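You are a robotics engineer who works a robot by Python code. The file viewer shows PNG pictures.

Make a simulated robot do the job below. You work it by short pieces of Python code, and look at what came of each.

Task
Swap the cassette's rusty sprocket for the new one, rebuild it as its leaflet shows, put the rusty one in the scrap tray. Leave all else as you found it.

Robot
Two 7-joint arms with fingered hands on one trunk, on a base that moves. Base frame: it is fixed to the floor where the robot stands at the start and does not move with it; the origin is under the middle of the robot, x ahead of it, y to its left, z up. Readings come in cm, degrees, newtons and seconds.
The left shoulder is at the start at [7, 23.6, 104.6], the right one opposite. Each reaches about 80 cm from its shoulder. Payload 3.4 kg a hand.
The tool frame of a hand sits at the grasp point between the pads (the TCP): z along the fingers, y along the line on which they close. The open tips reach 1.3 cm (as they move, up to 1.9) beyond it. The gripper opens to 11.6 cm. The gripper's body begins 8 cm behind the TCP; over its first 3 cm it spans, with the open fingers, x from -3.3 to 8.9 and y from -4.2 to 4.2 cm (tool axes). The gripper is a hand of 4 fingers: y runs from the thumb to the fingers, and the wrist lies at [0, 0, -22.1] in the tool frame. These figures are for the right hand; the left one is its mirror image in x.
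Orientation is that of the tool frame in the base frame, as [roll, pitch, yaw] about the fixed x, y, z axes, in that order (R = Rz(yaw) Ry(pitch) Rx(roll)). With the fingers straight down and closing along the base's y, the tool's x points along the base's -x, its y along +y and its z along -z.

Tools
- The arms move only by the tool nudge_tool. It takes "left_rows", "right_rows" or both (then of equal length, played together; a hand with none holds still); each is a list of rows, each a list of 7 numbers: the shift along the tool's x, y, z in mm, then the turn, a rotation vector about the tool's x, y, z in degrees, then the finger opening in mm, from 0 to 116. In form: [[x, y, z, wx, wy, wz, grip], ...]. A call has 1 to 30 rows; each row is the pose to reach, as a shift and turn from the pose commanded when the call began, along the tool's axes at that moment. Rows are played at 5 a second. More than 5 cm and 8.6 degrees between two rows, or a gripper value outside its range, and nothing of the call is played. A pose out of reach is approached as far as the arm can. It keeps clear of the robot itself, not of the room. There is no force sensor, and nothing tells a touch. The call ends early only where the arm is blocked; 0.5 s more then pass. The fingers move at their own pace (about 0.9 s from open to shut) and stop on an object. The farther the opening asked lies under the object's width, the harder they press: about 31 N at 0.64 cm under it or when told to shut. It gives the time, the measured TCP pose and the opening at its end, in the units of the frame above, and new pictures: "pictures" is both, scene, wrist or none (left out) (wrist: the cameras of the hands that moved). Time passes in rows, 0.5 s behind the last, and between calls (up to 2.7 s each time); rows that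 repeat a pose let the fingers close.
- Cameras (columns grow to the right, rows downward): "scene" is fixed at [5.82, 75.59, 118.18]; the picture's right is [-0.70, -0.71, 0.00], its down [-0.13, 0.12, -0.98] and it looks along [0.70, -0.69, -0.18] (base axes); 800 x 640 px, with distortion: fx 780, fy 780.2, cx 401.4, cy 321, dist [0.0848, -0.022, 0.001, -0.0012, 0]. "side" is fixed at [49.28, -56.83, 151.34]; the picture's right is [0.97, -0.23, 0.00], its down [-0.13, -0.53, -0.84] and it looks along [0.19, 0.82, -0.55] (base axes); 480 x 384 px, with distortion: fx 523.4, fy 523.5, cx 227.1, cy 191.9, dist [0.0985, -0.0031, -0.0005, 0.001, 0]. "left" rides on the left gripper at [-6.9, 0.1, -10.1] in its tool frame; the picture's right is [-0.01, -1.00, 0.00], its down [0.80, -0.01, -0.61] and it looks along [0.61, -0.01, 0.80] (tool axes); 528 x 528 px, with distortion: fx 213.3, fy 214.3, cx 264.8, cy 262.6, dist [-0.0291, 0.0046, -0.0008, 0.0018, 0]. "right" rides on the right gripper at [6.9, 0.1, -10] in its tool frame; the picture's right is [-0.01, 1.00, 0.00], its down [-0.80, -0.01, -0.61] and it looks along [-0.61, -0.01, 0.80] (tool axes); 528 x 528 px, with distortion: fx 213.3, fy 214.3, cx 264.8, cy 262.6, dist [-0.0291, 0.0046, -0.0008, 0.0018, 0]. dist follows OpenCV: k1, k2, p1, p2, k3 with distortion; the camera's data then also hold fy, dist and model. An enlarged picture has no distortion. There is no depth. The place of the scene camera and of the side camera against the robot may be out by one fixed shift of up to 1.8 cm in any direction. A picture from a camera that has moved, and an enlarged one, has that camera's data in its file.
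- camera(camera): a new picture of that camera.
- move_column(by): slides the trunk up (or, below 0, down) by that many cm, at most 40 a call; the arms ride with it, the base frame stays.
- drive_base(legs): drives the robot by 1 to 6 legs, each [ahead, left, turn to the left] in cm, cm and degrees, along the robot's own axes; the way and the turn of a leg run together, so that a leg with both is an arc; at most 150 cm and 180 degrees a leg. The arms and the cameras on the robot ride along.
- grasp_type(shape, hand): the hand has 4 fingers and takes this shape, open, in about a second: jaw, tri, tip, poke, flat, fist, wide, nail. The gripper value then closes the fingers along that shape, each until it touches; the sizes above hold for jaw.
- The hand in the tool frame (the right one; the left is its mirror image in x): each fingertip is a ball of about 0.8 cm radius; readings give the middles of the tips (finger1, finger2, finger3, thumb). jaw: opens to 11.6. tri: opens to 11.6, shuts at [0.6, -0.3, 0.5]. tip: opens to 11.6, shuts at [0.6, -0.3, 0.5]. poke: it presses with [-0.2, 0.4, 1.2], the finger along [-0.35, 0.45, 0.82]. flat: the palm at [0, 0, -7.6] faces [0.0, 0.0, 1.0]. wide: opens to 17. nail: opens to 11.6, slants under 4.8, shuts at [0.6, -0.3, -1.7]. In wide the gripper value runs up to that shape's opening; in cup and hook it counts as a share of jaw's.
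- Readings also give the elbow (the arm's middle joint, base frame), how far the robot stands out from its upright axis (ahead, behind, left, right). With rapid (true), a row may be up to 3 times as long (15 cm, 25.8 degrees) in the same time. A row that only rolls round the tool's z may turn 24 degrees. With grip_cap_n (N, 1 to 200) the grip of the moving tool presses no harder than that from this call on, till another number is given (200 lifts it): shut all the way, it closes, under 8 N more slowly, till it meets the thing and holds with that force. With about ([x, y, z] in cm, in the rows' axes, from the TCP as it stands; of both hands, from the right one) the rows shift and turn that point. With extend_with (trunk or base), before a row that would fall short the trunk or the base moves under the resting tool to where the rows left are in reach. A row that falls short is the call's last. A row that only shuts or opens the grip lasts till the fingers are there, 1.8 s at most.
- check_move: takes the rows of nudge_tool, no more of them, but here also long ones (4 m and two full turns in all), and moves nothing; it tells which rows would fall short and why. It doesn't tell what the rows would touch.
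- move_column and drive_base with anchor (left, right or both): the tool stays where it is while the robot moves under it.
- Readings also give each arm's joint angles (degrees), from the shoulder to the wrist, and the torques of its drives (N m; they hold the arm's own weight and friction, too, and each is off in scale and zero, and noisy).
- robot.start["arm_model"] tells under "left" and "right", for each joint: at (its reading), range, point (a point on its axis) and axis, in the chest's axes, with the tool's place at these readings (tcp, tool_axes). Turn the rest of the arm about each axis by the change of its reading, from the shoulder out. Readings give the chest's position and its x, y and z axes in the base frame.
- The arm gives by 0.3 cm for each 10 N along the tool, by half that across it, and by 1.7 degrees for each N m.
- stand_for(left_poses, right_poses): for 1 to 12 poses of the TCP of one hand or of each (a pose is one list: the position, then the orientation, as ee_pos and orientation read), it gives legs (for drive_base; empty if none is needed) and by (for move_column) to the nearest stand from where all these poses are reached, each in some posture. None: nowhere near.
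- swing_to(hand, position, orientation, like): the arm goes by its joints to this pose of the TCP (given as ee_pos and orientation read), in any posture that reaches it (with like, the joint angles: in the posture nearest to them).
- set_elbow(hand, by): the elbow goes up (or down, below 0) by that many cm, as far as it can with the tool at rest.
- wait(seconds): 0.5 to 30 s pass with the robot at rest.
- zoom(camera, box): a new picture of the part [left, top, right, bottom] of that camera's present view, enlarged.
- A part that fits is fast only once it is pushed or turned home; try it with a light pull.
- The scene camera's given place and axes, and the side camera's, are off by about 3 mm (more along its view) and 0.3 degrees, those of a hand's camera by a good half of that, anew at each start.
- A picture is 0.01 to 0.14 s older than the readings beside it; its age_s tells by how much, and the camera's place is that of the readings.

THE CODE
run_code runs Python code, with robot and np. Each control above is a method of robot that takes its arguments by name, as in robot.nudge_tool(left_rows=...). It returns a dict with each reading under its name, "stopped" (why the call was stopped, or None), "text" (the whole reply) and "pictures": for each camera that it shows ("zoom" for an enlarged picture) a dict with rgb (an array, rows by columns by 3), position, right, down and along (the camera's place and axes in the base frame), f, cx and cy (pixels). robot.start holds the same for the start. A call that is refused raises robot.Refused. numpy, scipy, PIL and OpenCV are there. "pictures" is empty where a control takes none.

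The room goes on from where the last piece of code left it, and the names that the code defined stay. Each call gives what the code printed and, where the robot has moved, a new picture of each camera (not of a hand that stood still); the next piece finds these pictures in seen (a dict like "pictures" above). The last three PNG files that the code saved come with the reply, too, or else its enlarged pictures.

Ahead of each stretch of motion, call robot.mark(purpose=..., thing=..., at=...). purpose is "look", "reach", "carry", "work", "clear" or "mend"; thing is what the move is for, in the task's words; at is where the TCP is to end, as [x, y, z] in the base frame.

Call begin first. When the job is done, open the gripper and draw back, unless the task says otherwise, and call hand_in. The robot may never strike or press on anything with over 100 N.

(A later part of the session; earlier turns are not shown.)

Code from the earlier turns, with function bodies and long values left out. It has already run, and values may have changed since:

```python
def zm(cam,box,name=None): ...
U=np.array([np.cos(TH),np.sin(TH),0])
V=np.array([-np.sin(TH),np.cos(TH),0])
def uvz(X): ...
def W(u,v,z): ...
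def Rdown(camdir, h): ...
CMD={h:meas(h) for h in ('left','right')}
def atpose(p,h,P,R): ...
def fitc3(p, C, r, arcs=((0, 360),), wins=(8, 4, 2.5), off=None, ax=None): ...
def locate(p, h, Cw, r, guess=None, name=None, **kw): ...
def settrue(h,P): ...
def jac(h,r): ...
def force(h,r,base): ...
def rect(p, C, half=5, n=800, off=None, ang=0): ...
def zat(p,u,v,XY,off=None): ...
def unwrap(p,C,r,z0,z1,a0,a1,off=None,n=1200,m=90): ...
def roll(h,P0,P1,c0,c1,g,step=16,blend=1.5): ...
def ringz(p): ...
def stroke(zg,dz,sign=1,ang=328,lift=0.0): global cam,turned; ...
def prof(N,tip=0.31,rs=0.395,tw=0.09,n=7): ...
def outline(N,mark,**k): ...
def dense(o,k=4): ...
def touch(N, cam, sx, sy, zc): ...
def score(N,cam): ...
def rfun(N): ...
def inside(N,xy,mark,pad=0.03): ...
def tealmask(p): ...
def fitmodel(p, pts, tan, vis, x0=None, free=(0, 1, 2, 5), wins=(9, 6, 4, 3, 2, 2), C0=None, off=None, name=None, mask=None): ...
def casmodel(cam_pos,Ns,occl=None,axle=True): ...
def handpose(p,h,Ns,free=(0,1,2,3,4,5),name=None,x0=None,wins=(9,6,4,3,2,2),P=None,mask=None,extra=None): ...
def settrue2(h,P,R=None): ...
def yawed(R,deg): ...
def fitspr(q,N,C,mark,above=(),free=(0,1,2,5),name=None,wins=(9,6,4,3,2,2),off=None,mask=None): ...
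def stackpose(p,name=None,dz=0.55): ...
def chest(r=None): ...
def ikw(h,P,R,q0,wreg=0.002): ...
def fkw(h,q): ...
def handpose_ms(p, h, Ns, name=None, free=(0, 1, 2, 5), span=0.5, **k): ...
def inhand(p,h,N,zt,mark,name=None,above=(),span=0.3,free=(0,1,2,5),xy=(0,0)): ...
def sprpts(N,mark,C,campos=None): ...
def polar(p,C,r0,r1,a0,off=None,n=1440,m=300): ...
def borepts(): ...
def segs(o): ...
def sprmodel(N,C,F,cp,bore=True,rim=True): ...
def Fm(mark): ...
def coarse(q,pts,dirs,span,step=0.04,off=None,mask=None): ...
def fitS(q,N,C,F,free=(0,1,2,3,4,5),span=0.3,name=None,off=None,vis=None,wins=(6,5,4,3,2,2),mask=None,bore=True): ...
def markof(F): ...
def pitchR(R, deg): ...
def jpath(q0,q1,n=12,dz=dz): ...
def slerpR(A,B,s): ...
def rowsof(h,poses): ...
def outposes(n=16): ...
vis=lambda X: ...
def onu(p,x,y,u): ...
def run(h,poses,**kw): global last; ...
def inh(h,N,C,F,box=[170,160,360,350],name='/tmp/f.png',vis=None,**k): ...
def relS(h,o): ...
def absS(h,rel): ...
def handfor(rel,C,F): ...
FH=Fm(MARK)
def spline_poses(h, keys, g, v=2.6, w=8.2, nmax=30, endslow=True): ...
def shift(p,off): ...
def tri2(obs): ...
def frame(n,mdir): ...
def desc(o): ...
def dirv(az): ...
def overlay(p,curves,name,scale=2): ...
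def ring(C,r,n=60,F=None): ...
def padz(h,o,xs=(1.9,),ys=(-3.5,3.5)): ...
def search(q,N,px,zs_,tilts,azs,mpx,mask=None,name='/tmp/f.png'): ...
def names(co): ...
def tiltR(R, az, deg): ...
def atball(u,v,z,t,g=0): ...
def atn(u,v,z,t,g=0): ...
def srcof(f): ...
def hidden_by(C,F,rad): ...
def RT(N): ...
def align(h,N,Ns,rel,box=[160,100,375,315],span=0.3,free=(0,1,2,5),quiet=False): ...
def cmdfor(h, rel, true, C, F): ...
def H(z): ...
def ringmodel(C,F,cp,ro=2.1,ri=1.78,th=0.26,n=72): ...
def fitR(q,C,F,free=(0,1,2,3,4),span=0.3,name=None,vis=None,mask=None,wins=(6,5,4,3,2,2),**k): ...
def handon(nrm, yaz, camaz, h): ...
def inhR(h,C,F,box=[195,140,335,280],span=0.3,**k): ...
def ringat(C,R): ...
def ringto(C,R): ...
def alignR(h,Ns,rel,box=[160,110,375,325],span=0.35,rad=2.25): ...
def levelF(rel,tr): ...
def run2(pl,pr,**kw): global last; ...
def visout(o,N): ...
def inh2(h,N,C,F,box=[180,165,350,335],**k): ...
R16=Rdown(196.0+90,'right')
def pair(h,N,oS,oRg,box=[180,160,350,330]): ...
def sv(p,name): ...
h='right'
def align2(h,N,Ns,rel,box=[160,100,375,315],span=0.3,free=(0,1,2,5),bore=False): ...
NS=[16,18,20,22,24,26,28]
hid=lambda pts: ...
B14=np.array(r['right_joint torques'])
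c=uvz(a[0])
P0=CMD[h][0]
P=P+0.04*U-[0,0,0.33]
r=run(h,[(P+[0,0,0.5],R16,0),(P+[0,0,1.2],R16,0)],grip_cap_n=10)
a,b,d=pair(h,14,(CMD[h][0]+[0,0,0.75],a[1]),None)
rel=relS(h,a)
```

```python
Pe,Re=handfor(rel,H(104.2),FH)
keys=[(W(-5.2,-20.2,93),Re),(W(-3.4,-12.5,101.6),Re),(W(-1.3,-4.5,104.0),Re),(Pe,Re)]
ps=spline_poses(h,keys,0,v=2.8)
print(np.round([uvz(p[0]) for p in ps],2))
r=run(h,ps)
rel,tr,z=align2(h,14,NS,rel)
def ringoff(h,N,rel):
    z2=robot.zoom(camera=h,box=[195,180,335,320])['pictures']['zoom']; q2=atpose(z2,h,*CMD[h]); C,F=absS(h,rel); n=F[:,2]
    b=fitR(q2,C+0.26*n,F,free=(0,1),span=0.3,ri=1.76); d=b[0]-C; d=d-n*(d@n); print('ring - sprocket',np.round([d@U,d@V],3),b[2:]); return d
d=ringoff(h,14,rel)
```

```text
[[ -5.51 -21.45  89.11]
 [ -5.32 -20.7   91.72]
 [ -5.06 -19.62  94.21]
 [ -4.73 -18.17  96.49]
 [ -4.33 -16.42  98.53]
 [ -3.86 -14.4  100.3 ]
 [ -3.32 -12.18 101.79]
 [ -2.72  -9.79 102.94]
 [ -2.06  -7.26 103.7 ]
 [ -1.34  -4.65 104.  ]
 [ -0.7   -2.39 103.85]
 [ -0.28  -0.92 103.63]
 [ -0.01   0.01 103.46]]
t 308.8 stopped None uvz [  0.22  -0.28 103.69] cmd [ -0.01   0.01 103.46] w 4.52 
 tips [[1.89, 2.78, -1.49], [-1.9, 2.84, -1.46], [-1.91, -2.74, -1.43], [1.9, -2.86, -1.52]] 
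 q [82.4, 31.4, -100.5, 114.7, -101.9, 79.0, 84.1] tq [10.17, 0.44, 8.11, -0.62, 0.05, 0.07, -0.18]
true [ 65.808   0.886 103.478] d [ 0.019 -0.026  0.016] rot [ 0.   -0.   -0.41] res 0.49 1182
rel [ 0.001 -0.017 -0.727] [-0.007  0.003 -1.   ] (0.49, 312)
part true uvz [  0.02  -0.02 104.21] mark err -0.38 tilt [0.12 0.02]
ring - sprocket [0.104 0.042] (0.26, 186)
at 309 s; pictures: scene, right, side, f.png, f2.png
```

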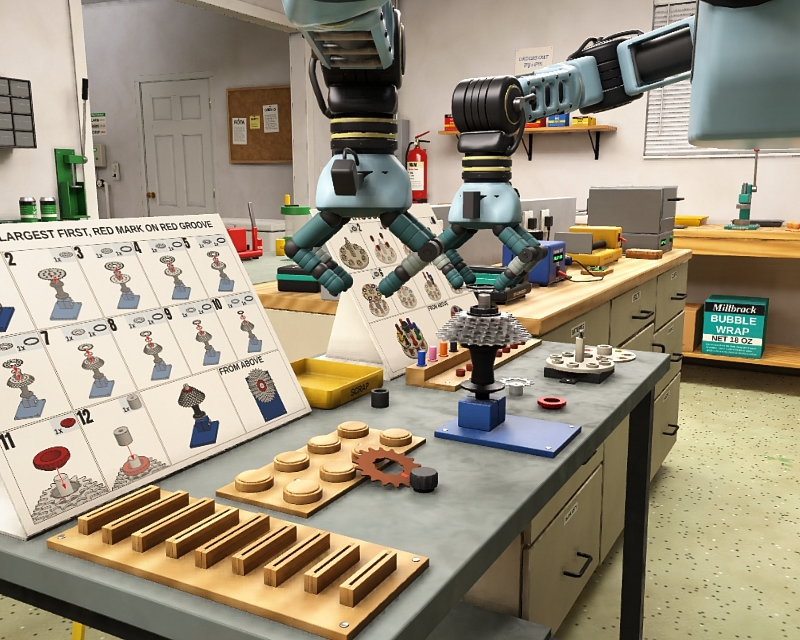

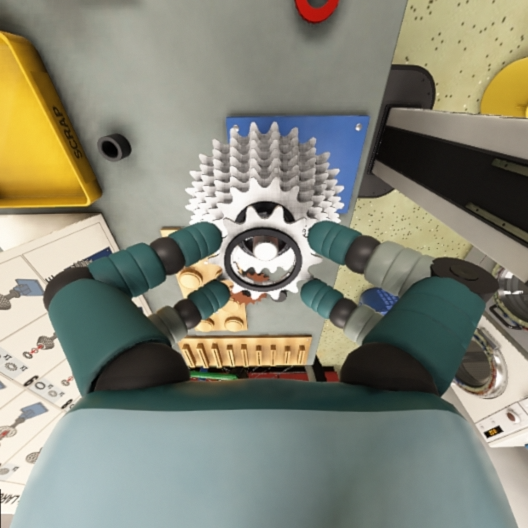

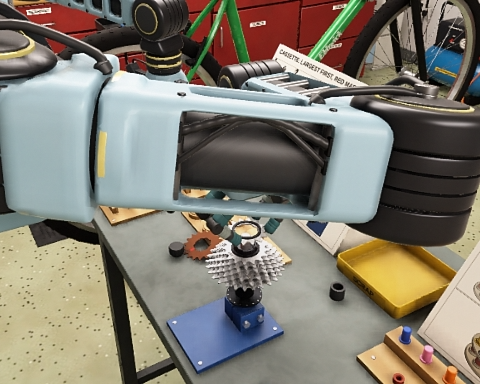

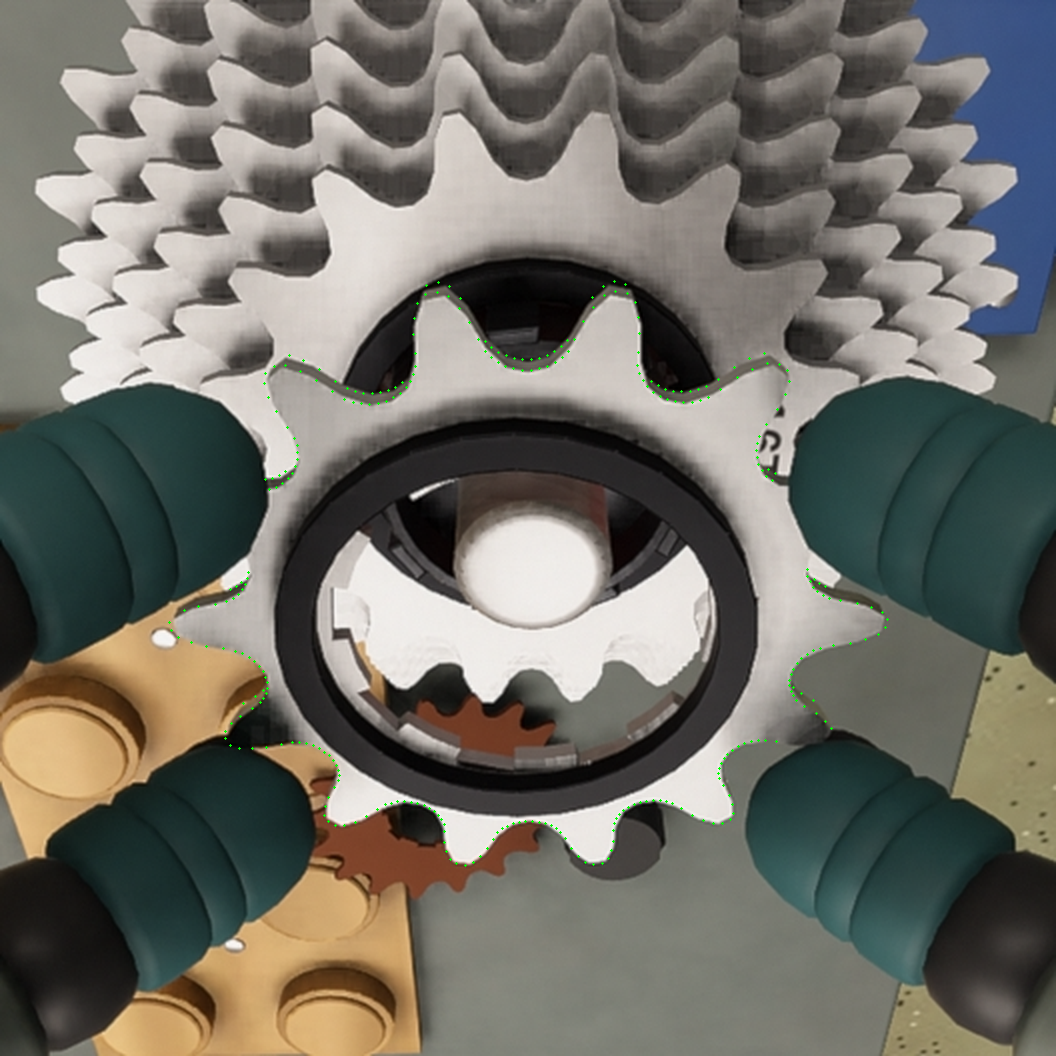

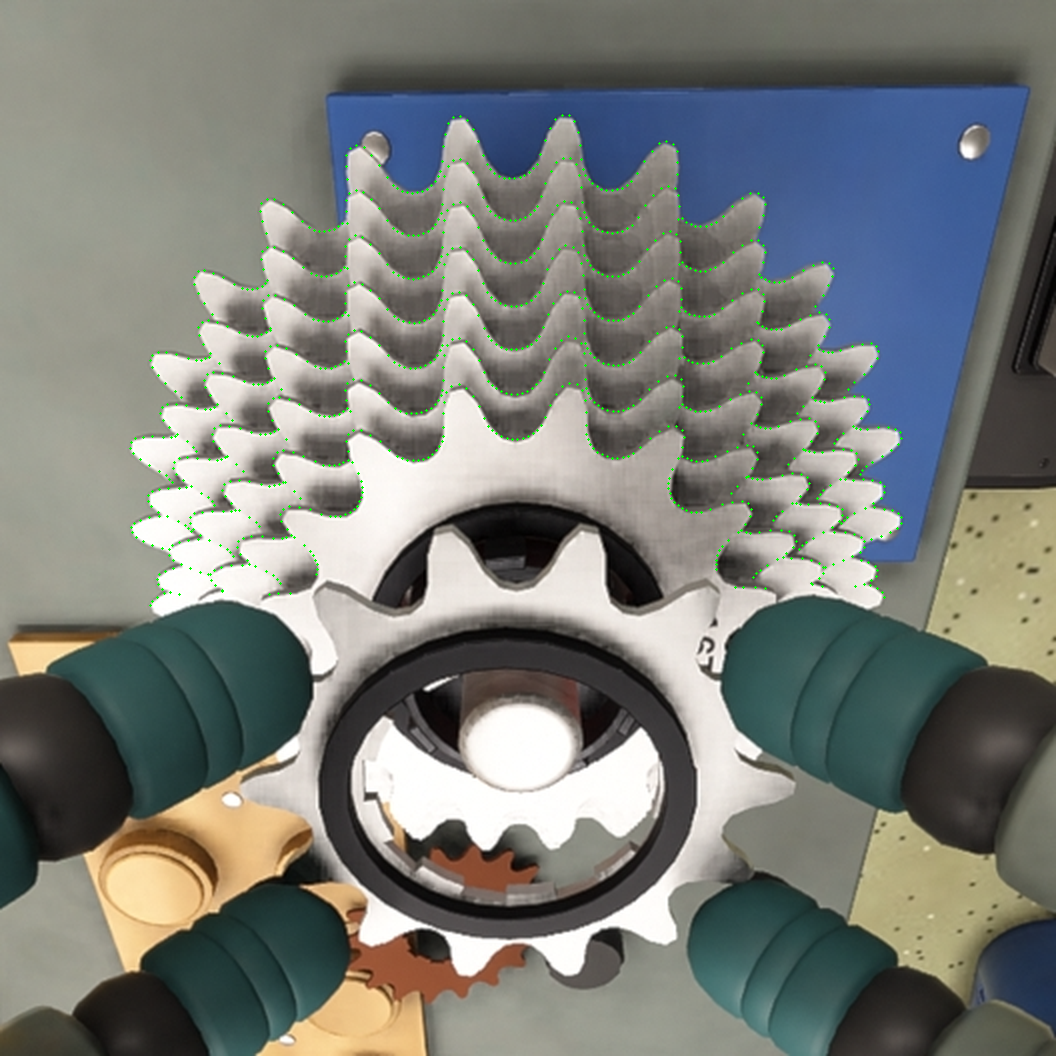

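```python
Ft=tiltR(FH,202,7.5)
ps=[cmdfor(h,rel,tr,H(zz),F)+(0,) for zz,F in [(103.8,Ft),(103.4,Ft),(103.0,Ft),(102.7,Ft),(102.3,FH)]]
r=run(h,ps)
BH=np.array(r['right_joint torques'])
rel,tr,z=align2(h,14,NS,rel); d=ringoff(h,14,rel)
```

```text
t 310.4 stopped None uvz [  0.1   -0.18 101.57] cmd [ -0.03   0.04 101.56] w 4.44 
 tips [[1.89, 2.78, -1.49], [-1.9, 2.84, -1.46], [-1.91, -2.74, -1.43], [1.9, -2.86, -1.52]] 
 q [80.4, 30.8, -102.0, 113.3, -104.3, 77.3, 83.4] tq [10.65, -0.49, 7.93, 0.31, 0.07, 0.17, -0.09]
true [ 65.851   0.914 101.51 ] d [ 0.09  -0.013 -0.046] rot [-0.     0.    -0.329] res 0.5 996
rel [ 0.003 -0.015 -0.721] [-0.007  0.005 -1.   ] (0.48, 292)
part true uvz [  0.07  -0.01 102.23] mark err 0.04 tilt [-0.12 -0.01]
ring - sprocket [0.    0.001] (0.26, 180)
at 310 s; pictures: scene, right, side, f.png, f2.png
```

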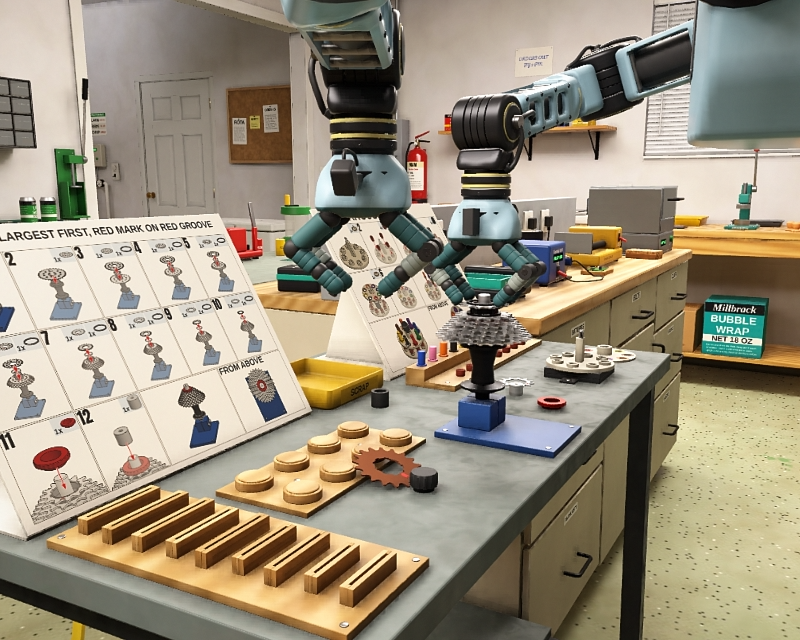

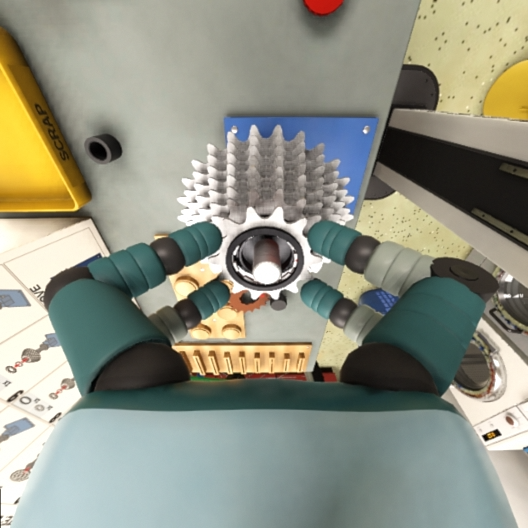

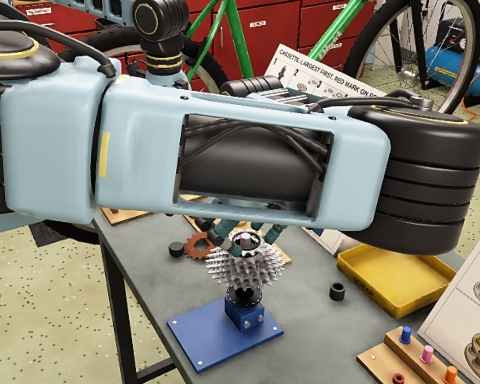

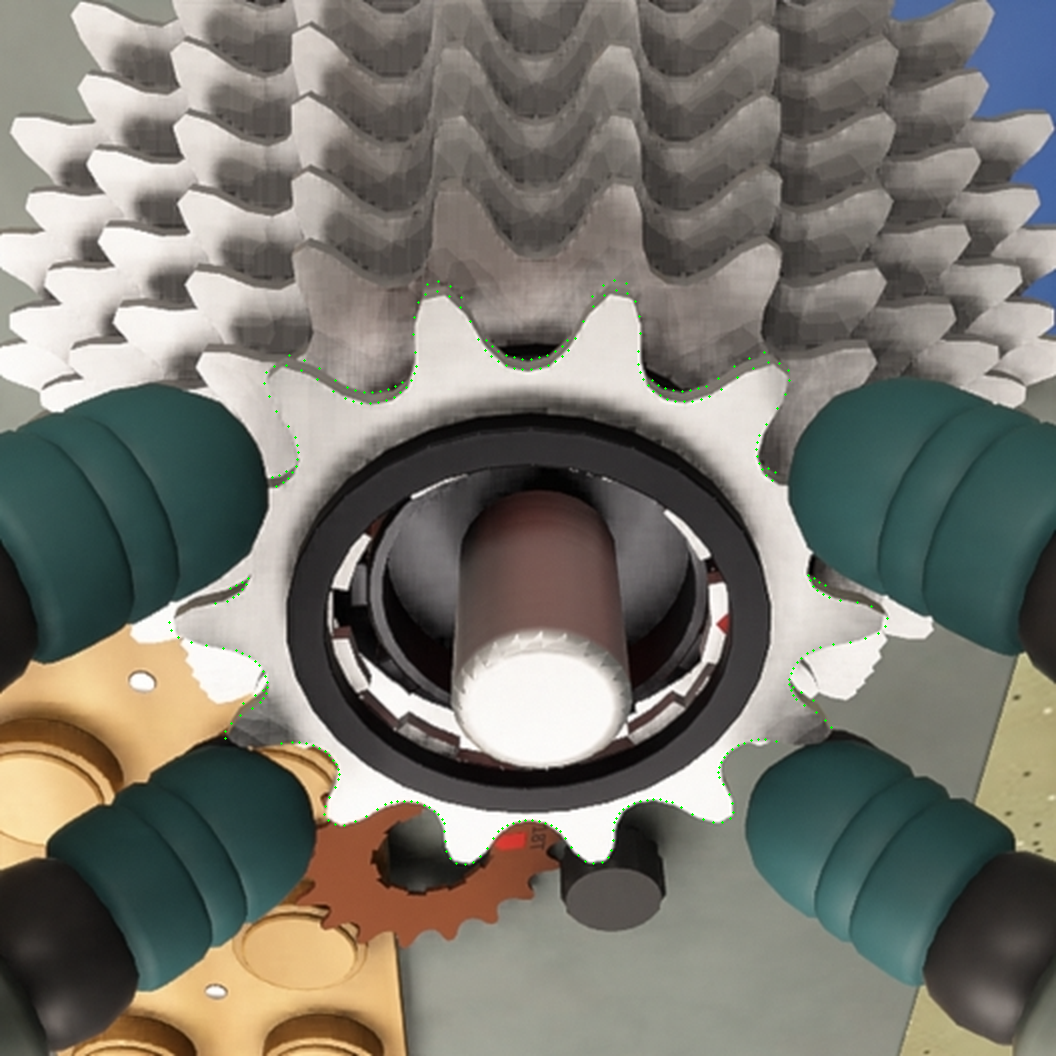

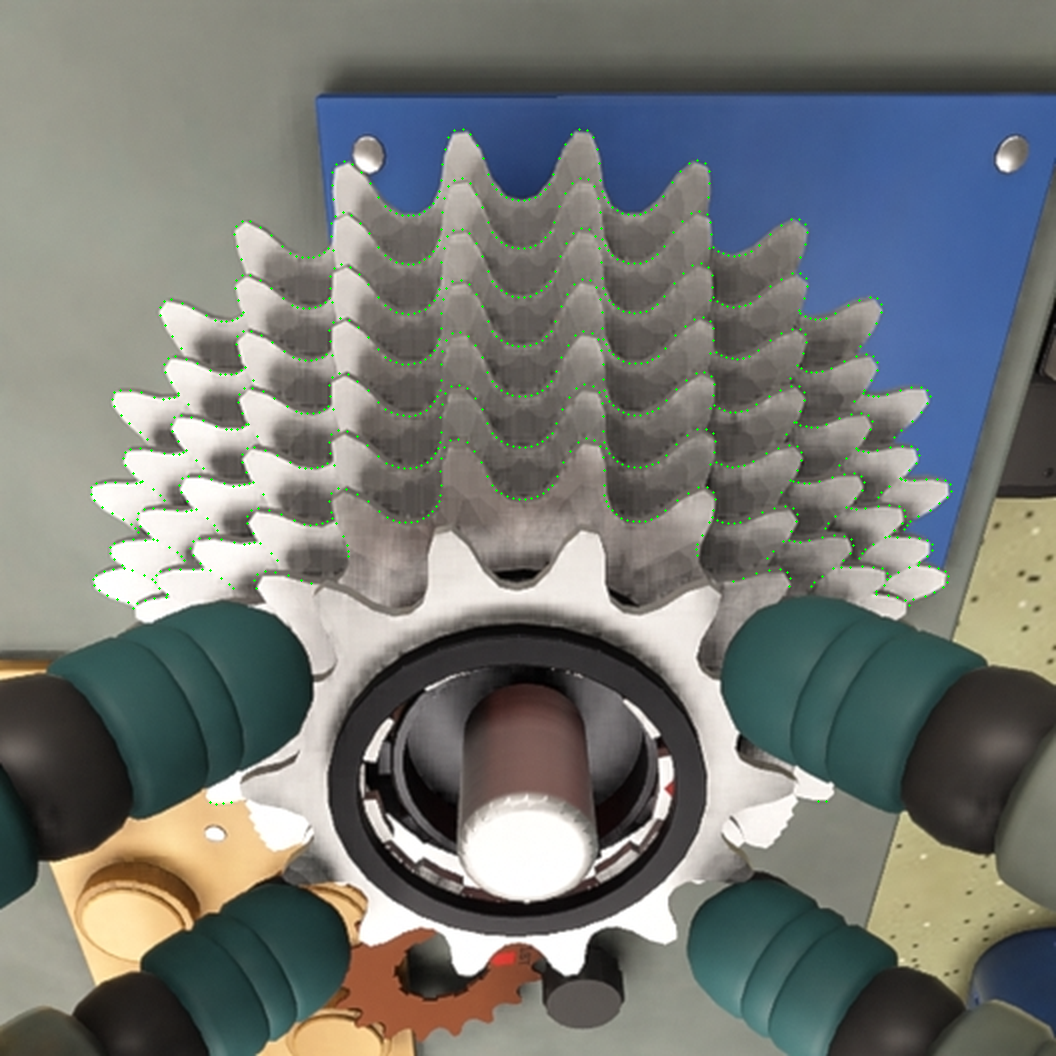

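```python
ps=[cmdfor(h,rel,tr,W(0.025,0,zz),FH)+(0,) for zz in (102.05,101.65)]
r=run(h,ps); print(force(h,r,BH))
rel,tr,z=align2(h,14,NS,rel); d=ringoff(h,14,rel)
```

```text
t 311.2 stopped None uvz [  0.04  -0.16 101.1 ] cmd [ -0.08   0.04 100.98] w 4.44 
 tips [[1.89, 2.78, -1.49], [-1.9, 2.84, -1.46], [-1.91, -2.74, -1.43], [1.9, -2.86, -1.52]] 
 q [79.8, 30.5, -102.5, 112.9, -105.2, 76.8, 83.6] tq [9.77, 0.0, 7.68, 0.47, 0.16, 0.11, -0.07]
[-0.35 -0.09 -1.61  0.05  0.02 -0.02]
true [ 65.768   0.858 100.986] d [ 0.055 -0.064  0.01 ] rot [-0.     0.    -0.031] res 0.48 958
rel [ 0.004 -0.012 -0.725] [-0.008  0.007 -1.   ] (0.49, 288)
part true uvz [ -0.03  -0.04 101.71] mark err 0.24 tilt [-0.11  0.06]
ring - sprocket [0.002 0.005] (0.48, 171)
at 311 s; pictures: scene, right, side, f.png, f2.png
```

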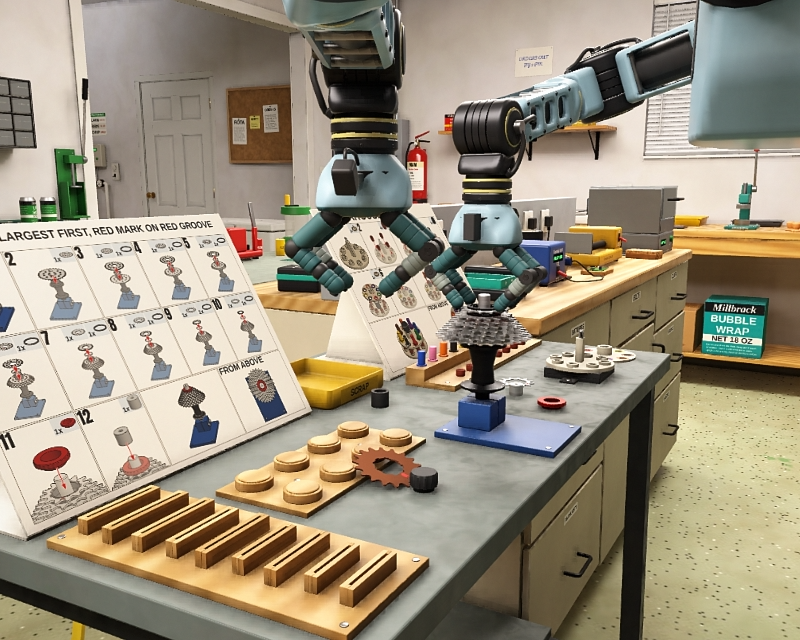

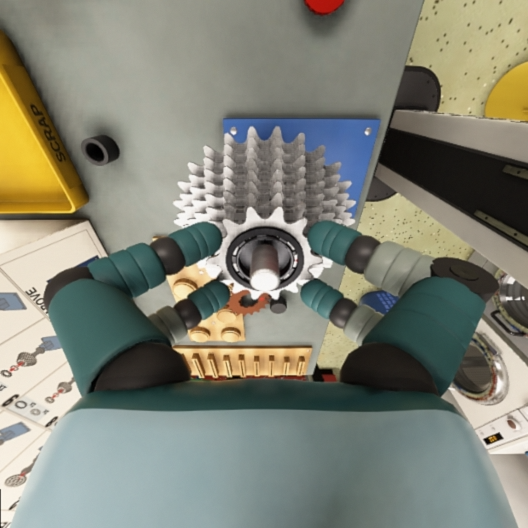

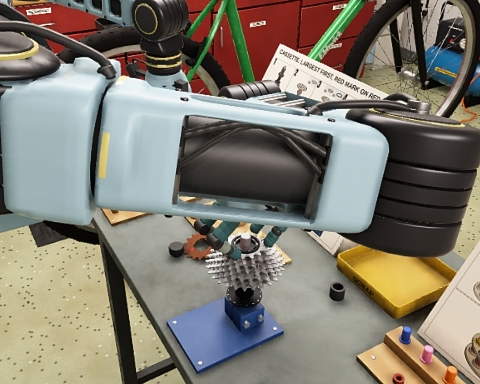

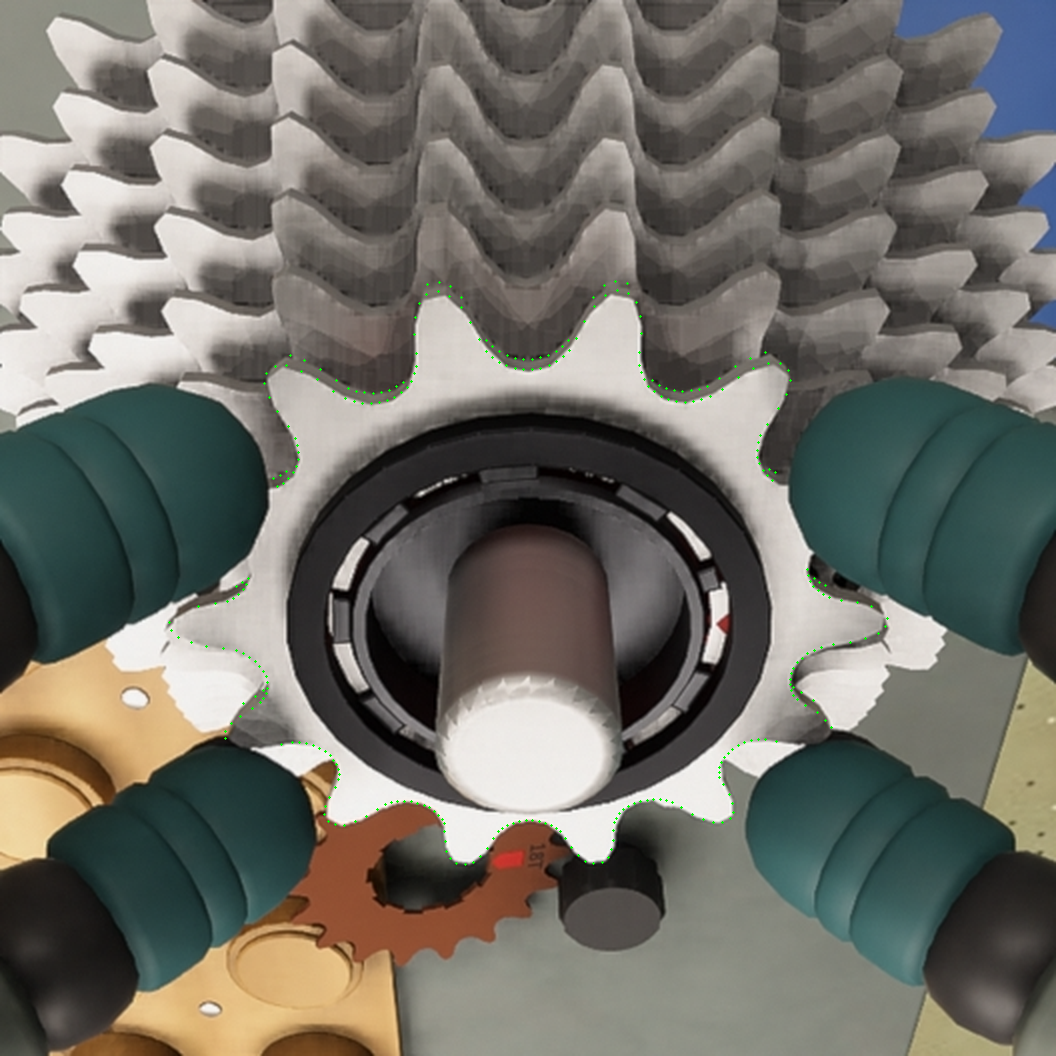

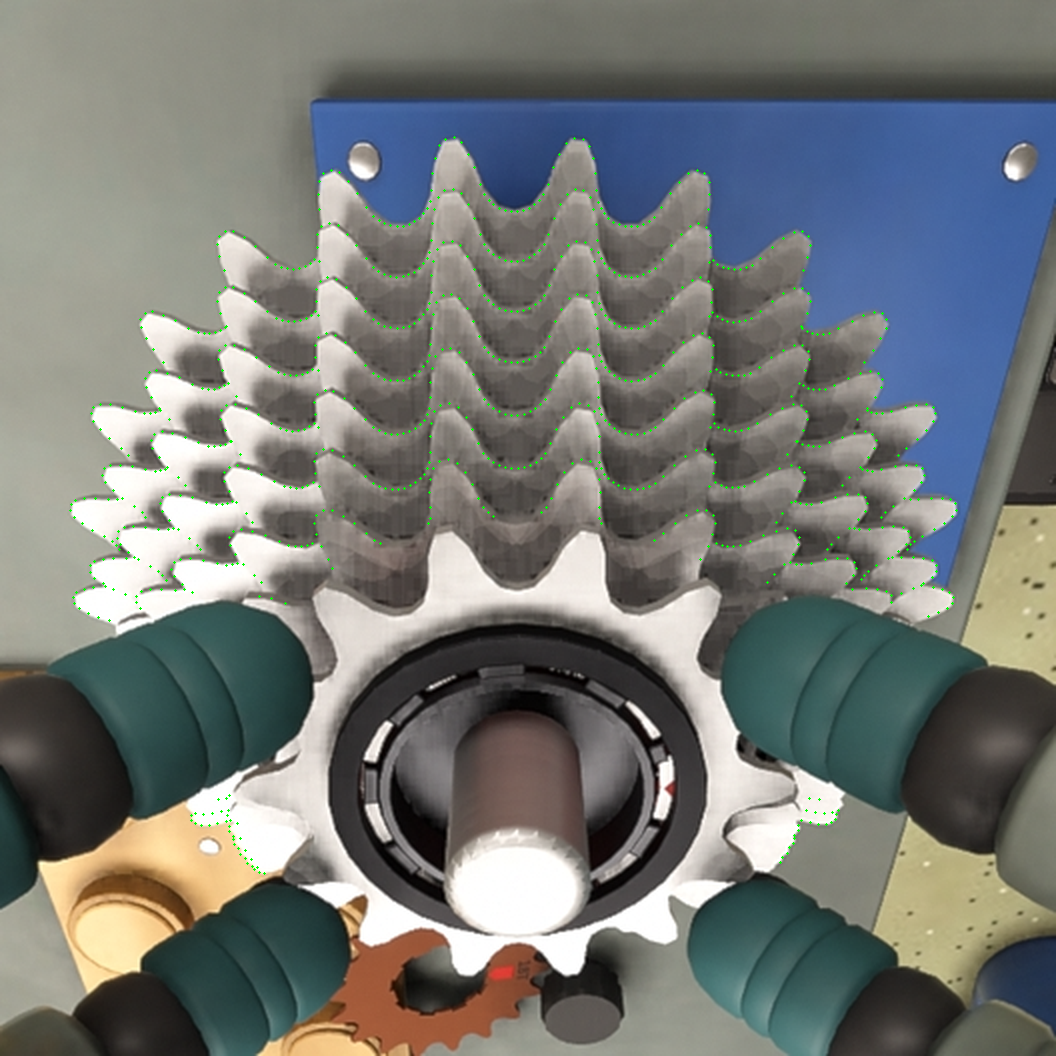

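```python
ps=[cmdfor(h,rel,tr,W(-0.01,-0.015,zz),FH)+(0,) for zz in (101.4,101.22)]
r=run(h,ps); print(force(h,r,BH))
rel,tr,z=align2(h,14,NS,rel); d=ringoff(h,14,rel)
p=zm('scene',[440,280,530,350],'/tmp/a.png')
```

```text
t 312.0 stopped None uvz [  0.08  -0.01 100.61] cmd [ -0.06   0.07 100.49] w 4.47 
 tips [[1.89, 2.78, -1.49], [-1.9, 2.84, -1.46], [-1.91, -2.74, -1.43], [1.9, -2.86, -1.52]] 
 q [79.4, 30.2, -102.7, 112.3, -105.6, 76.5, 83.5] tq [9.15, -1.07, 7.56, 0.47, 0.09, -0.45, -0.11]
[-0.64  2.65 -4.33  0.03  0.    0.02]
true [ 65.785   0.901 100.661] d [ 0.065 -0.05   0.176] rot [-0.    -0.     0.179] res 0.5 974
rel [ 0.007 -0.01  -0.728] [-0.009  0.008 -1.   ] (0.49, 264)
part true uvz [  0.    -0.01 101.39] mark err 0.17 tilt [-0.05  0.09]
ring - sprocket [0.004 0.008] (0.49, 143)
at 312 s; pictures: scene, right, side, f.png, f2.png, a.png
```

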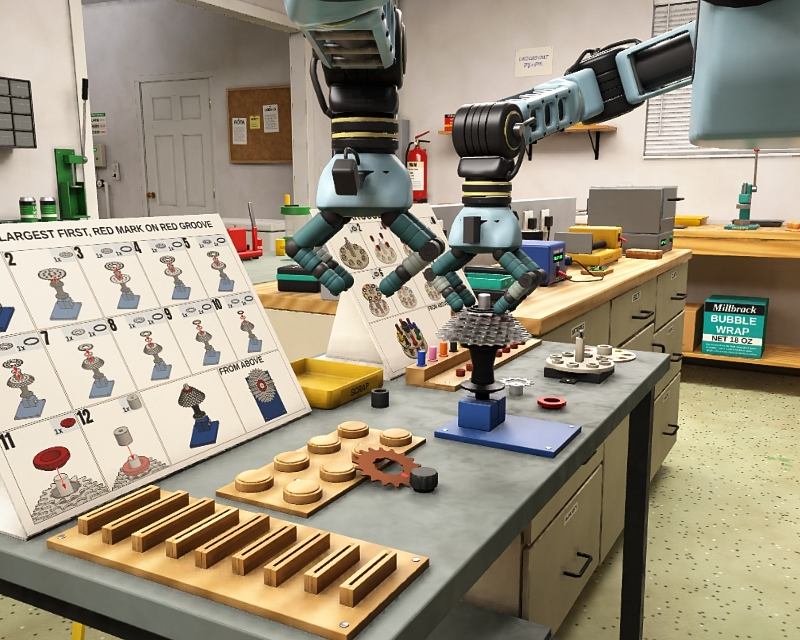

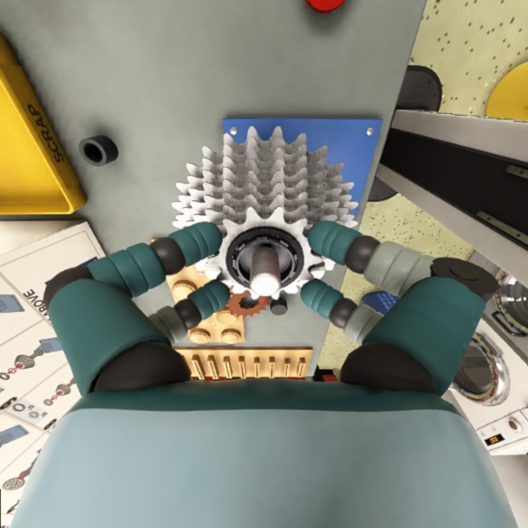

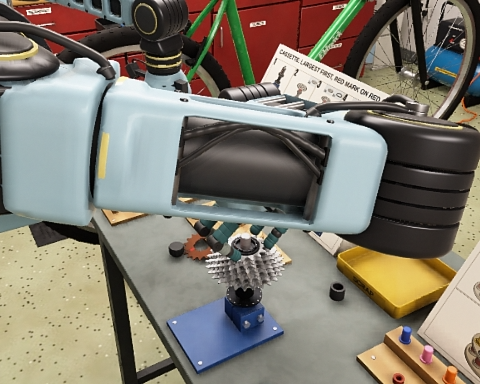

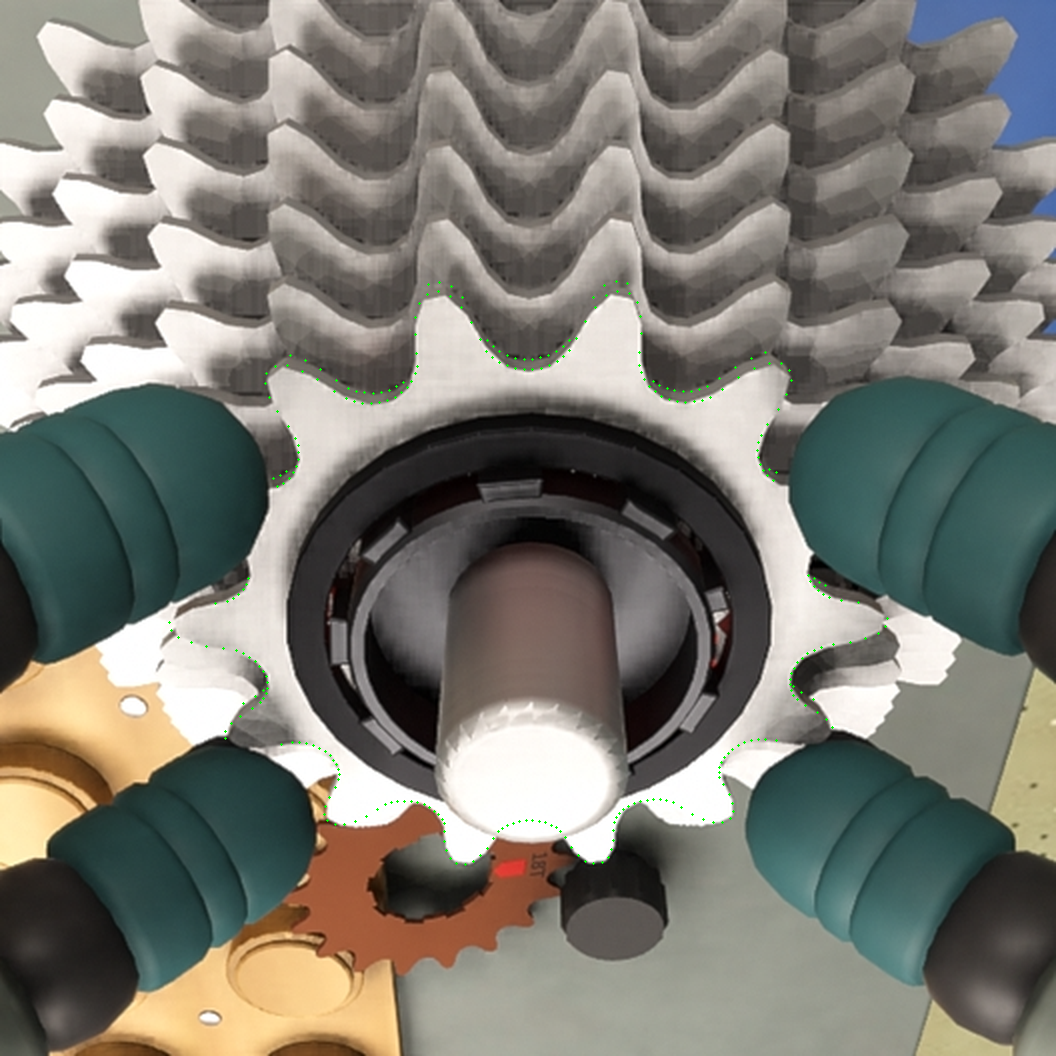

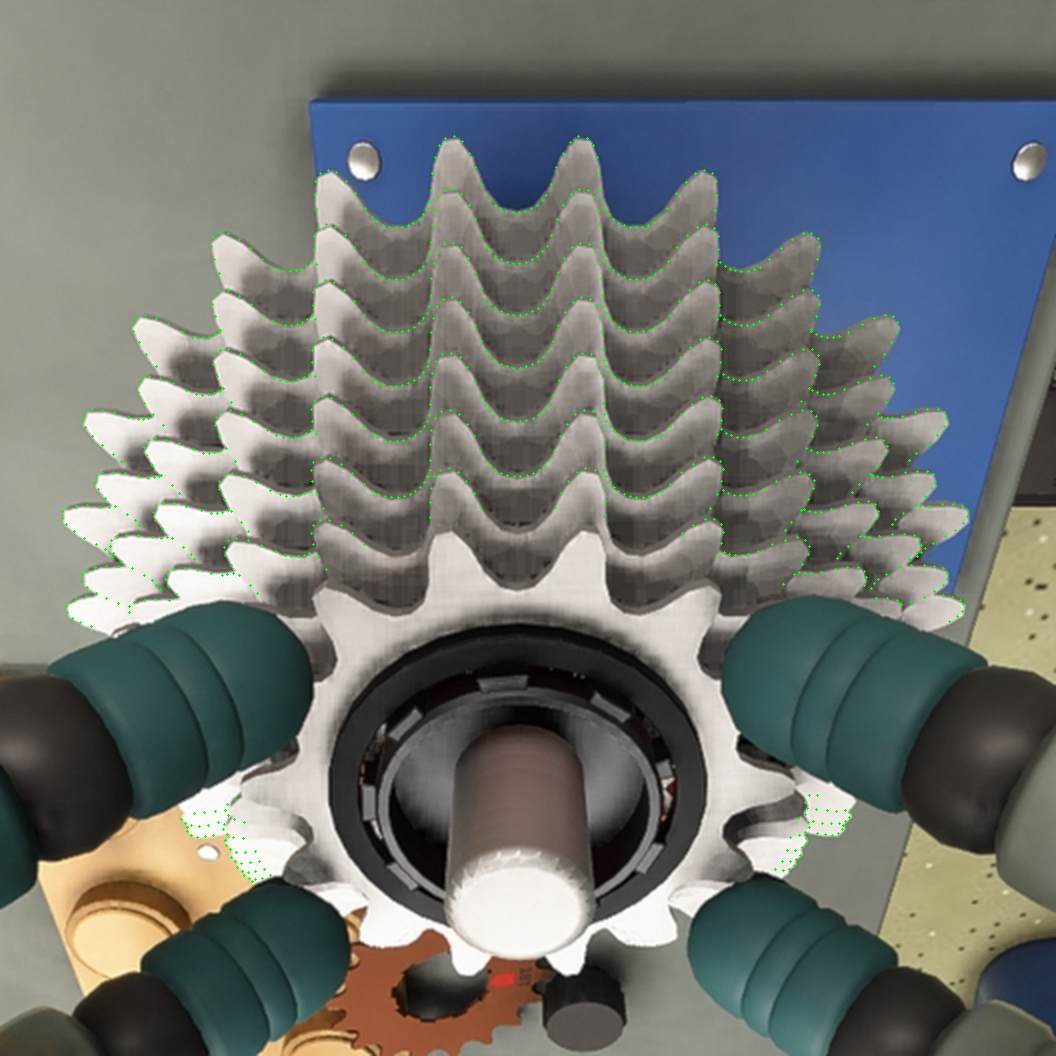

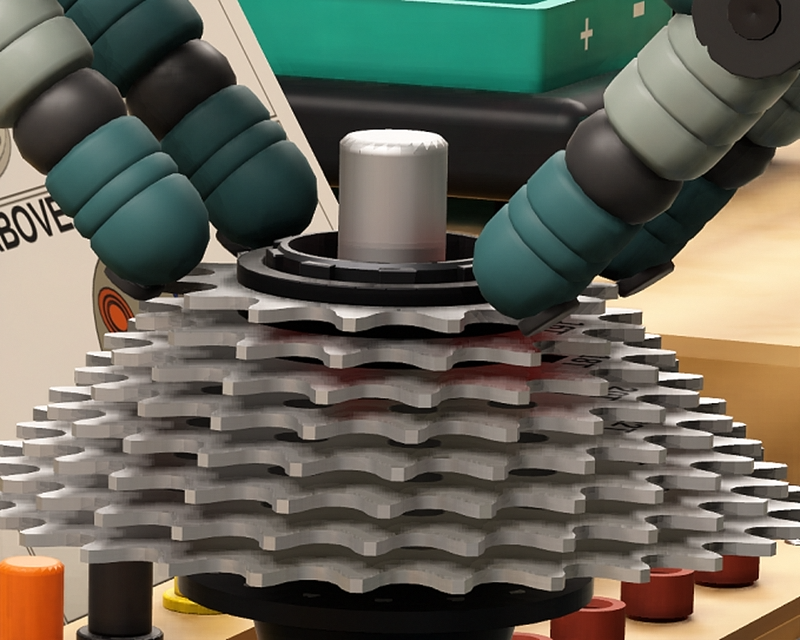

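```python
P0,R0=CMD[h]
robot.mark(purpose='reach',thing='12T sprocket',at=list(W(4.5,-24.5,85.2)))
pre=[(P0+[0,0,0.3],R0,53),(P0+[0,0,0.6],R0,53),(P0+[0,0,1.4],R0,53)]
R12=Rdown(284.8,h)
old=CMD[h]; CMD[h]=(pre[-1][0],R0)
keys=[(W(0.1,-0.6,103.9),R0),(W(0.8,-4.0,104.8),R0),(W(2.3,-13,102),R12),(W(4.1,-22.5,93.5),R12),(W(4.5,-24.5,86.7),R12)]
ps=pre+spline_poses(h,keys,42,v=3.4); CMD[h]=old
ps[3]=(ps[3][0],ps[3][1],53)
print(np.round([uvz(p[0]) for p in ps],2))
r=run(h,ps)
B12=np.array(r['right_joint torques'])
o,z=inh(h,12,W(4.5,-24.5,86.25),Fm(194.5),box=[185,150,345,310],span=0.5); desc(o)
p=zm('scene',[440,280,530,350],'/tmp/a.png')
```

```text
[[ -0.06   0.07 100.79]
 [ -0.06   0.07 101.09]
 [ -0.06   0.07 101.89]
 [  0.32  -1.61 104.56]
 [  0.97  -4.92 104.74]
 [  1.54  -8.2  104.11]
 [  2.03 -11.32 102.87]
 [  2.52 -14.27 101.28]
 [  3.03 -17.08  99.44]
 [  3.52 -19.65  97.28]
 [  3.96 -21.8   94.7 ]
 [  4.26 -23.27  91.69]
 [  4.39 -23.96  89.27]
 [  4.46 -24.3   87.7 ]
 [  4.5  -24.5   86.7 ]]
t 316.2 stopped None uvz [  4.79 -24.59  86.59] cmd [  4.5 -24.5  86.7] w 4.27 
 tips [[1.87, 2.74, -1.46], [-1.92, 2.67, -1.5], [-1.91, -2.75, -1.45], [1.91, -2.66, -1.53]] 
 q [69.0, 56.5, -110.9, 93.5, -107.1, 52.9, 45.4] tq [9.14, 1.94, 7.1, -0.1, 0.05, 0.18, -0.08]
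in tool frame [-0.155 -0.137  0.442] normal [-0.004 -0.    -1.   ] mark [-0.  1. -0.] (0.26, 507)
C [  4.64 -24.35  86.26] tilt 0.2 down az(uv) 87 mark az(base) 194.8 (0.26, 507)
at 316 s; pictures: scene, right, side, f.png, a.png
```

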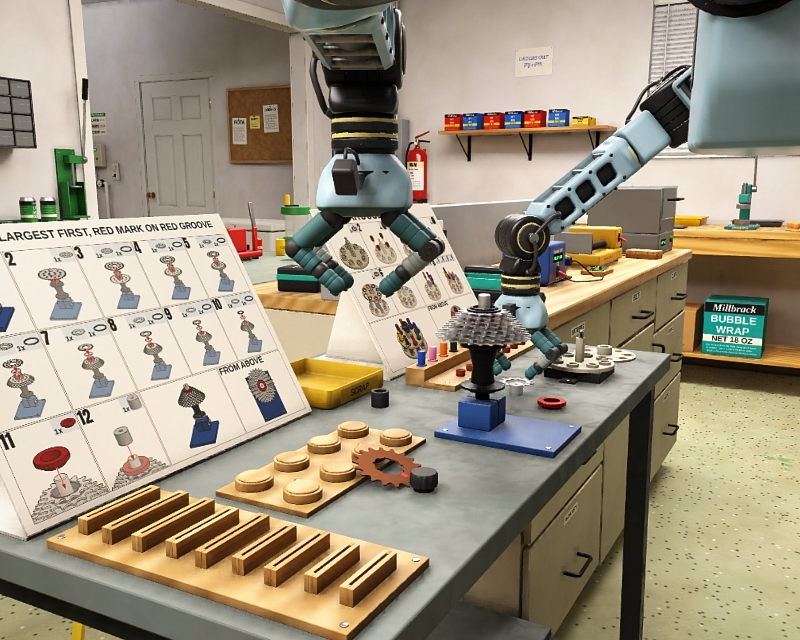

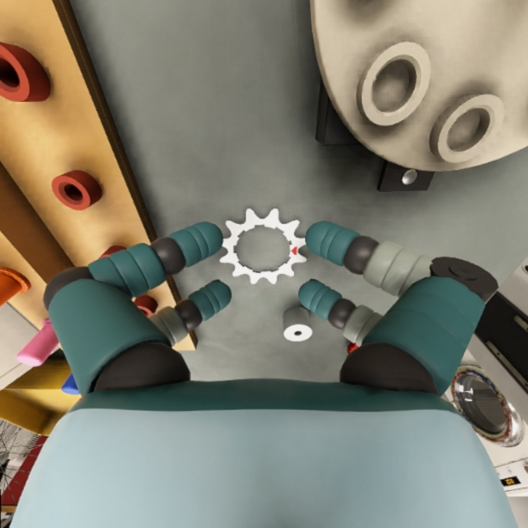

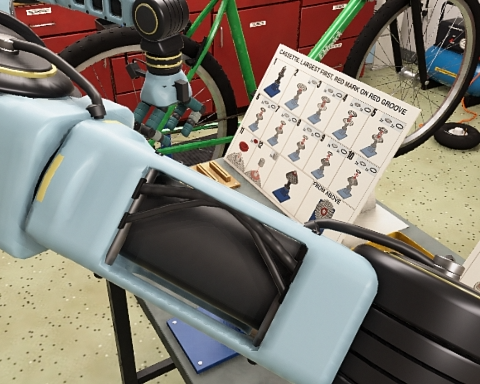

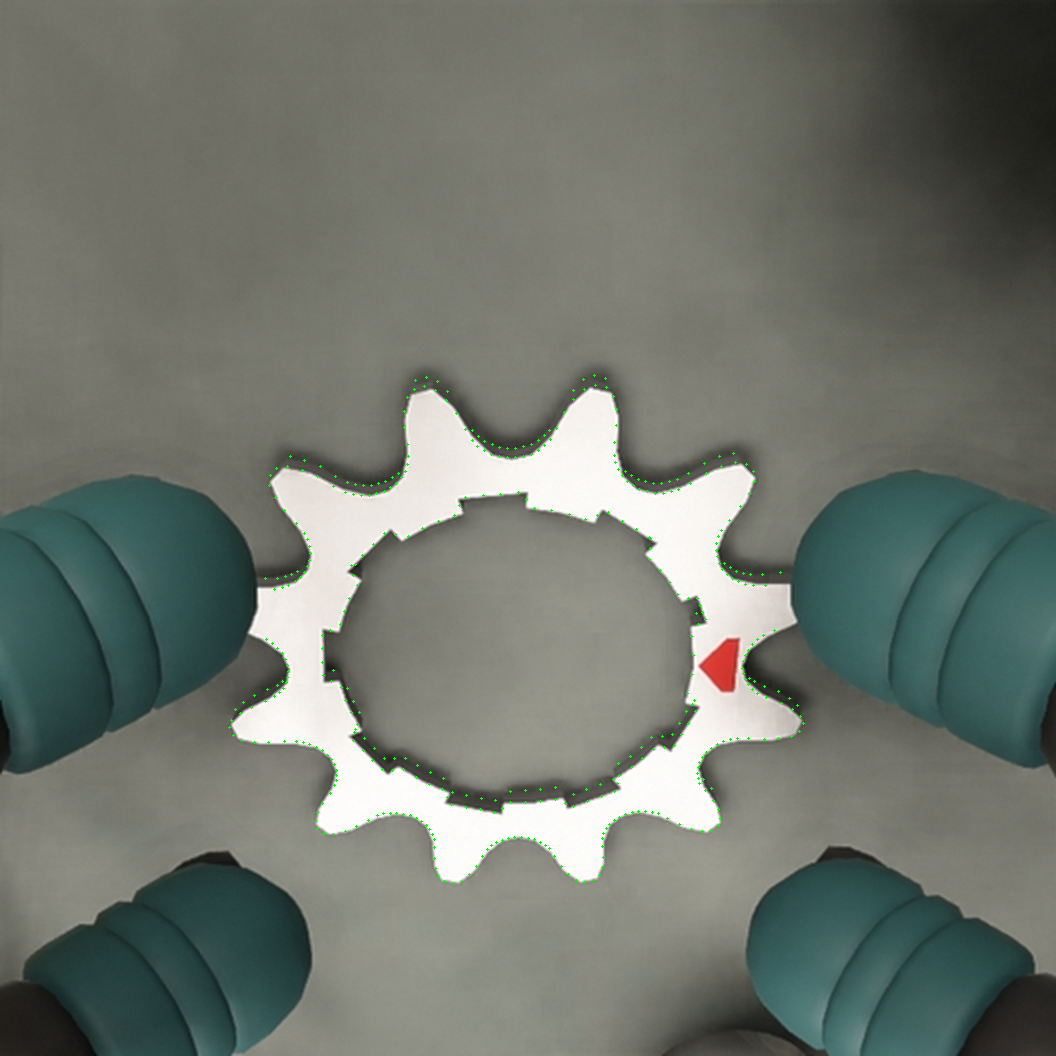

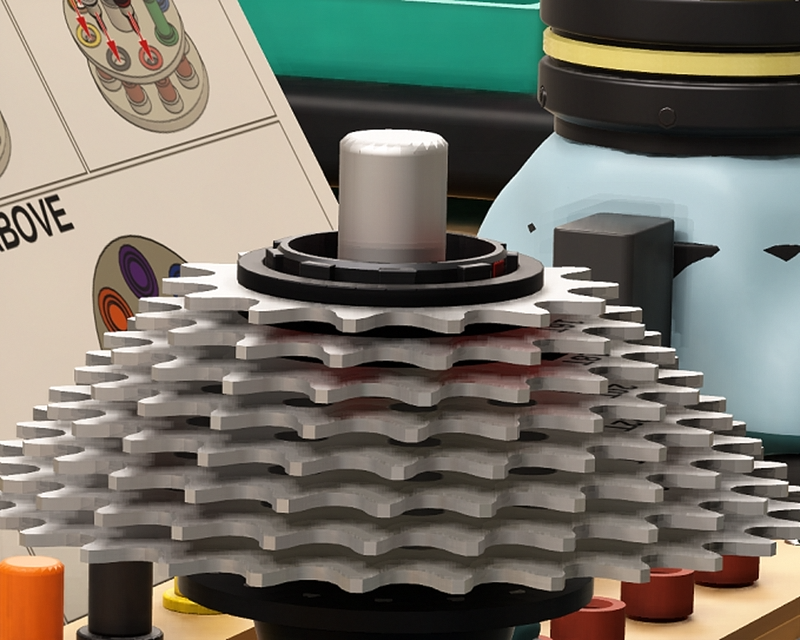

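```python
P=W(4.62,-24.37,85.33)
r=run(h,[(P+[0,0,0.6],R12,42),(P+[0,0,0.15],R12,42),(P,R12,42)],grip_cap_n=10)
f=force(h,r,B12); print(f)
tips=np.array(r['right_fingertips'])
o,z=inh2(h,12,P+[0,0,0.72],o[1])
if np.ptp(tips[:,2])<0.2 and np.abs(relS(h,o)[0][:2]).max()<0.15:
    P=P-[0,0,0.3]
    r=run(h,[(P,R12,0)],grip_cap_n=10); print(force(h,r,B12))
    o,z=inh2(h,12,P+[0,0,0.95],o[1])
```

```text
t 317.1 stopped None uvz [  4.91 -24.34  85.51] cmd [  4.62 -24.37  85.33] w 4.24 
 tips [[1.87, 2.74, -1.46], [-1.92, 2.67, -1.5], [-1.91, -2.75, -1.45], [1.91, -2.66, -1.53]] 
 q [67.4, 54.6, -110.9, 90.6, -106.9, 51.5, 44.3] tq [8.03, 1.77, 6.25, -0.14, 0.19, 0.05, -0.14]
[-0.23  0.47 -3.27  0.07  0.03  0.04]
in tool frame [-0.041  0.046 -0.805] normal [-0.005  0.002 -1.   ] mark [-0.01   1.     0.002] (0.25, 507)
t 317.9 stopped None uvz [  5.03 -24.35  85.37] cmd [  4.62 -24.37  85.03] w 3.24 
 tips [[1.88, 2.43, -1.64], [-1.84, 2.52, -1.78], [-1.85, -2.42, -1.67], [1.89, -2.43, -1.79]] 
 q [67.2, 54.3, -110.9, 90.2, -106.9, 51.3, 44.3] tq [7.74, 2.4, 5.38, 0.08, 0.11, 0.06, -0.09]
[-0.25 -0.03 -4.66  0.1  -0.03  0.  ]
in tool frame [-0.006 -0.007 -0.989] normal [-0.002  0.001 -1.   ] mark [-0.017  1.     0.001] (0.25, 456)
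at 318 s; pictures: scene, right, side, f.png
```

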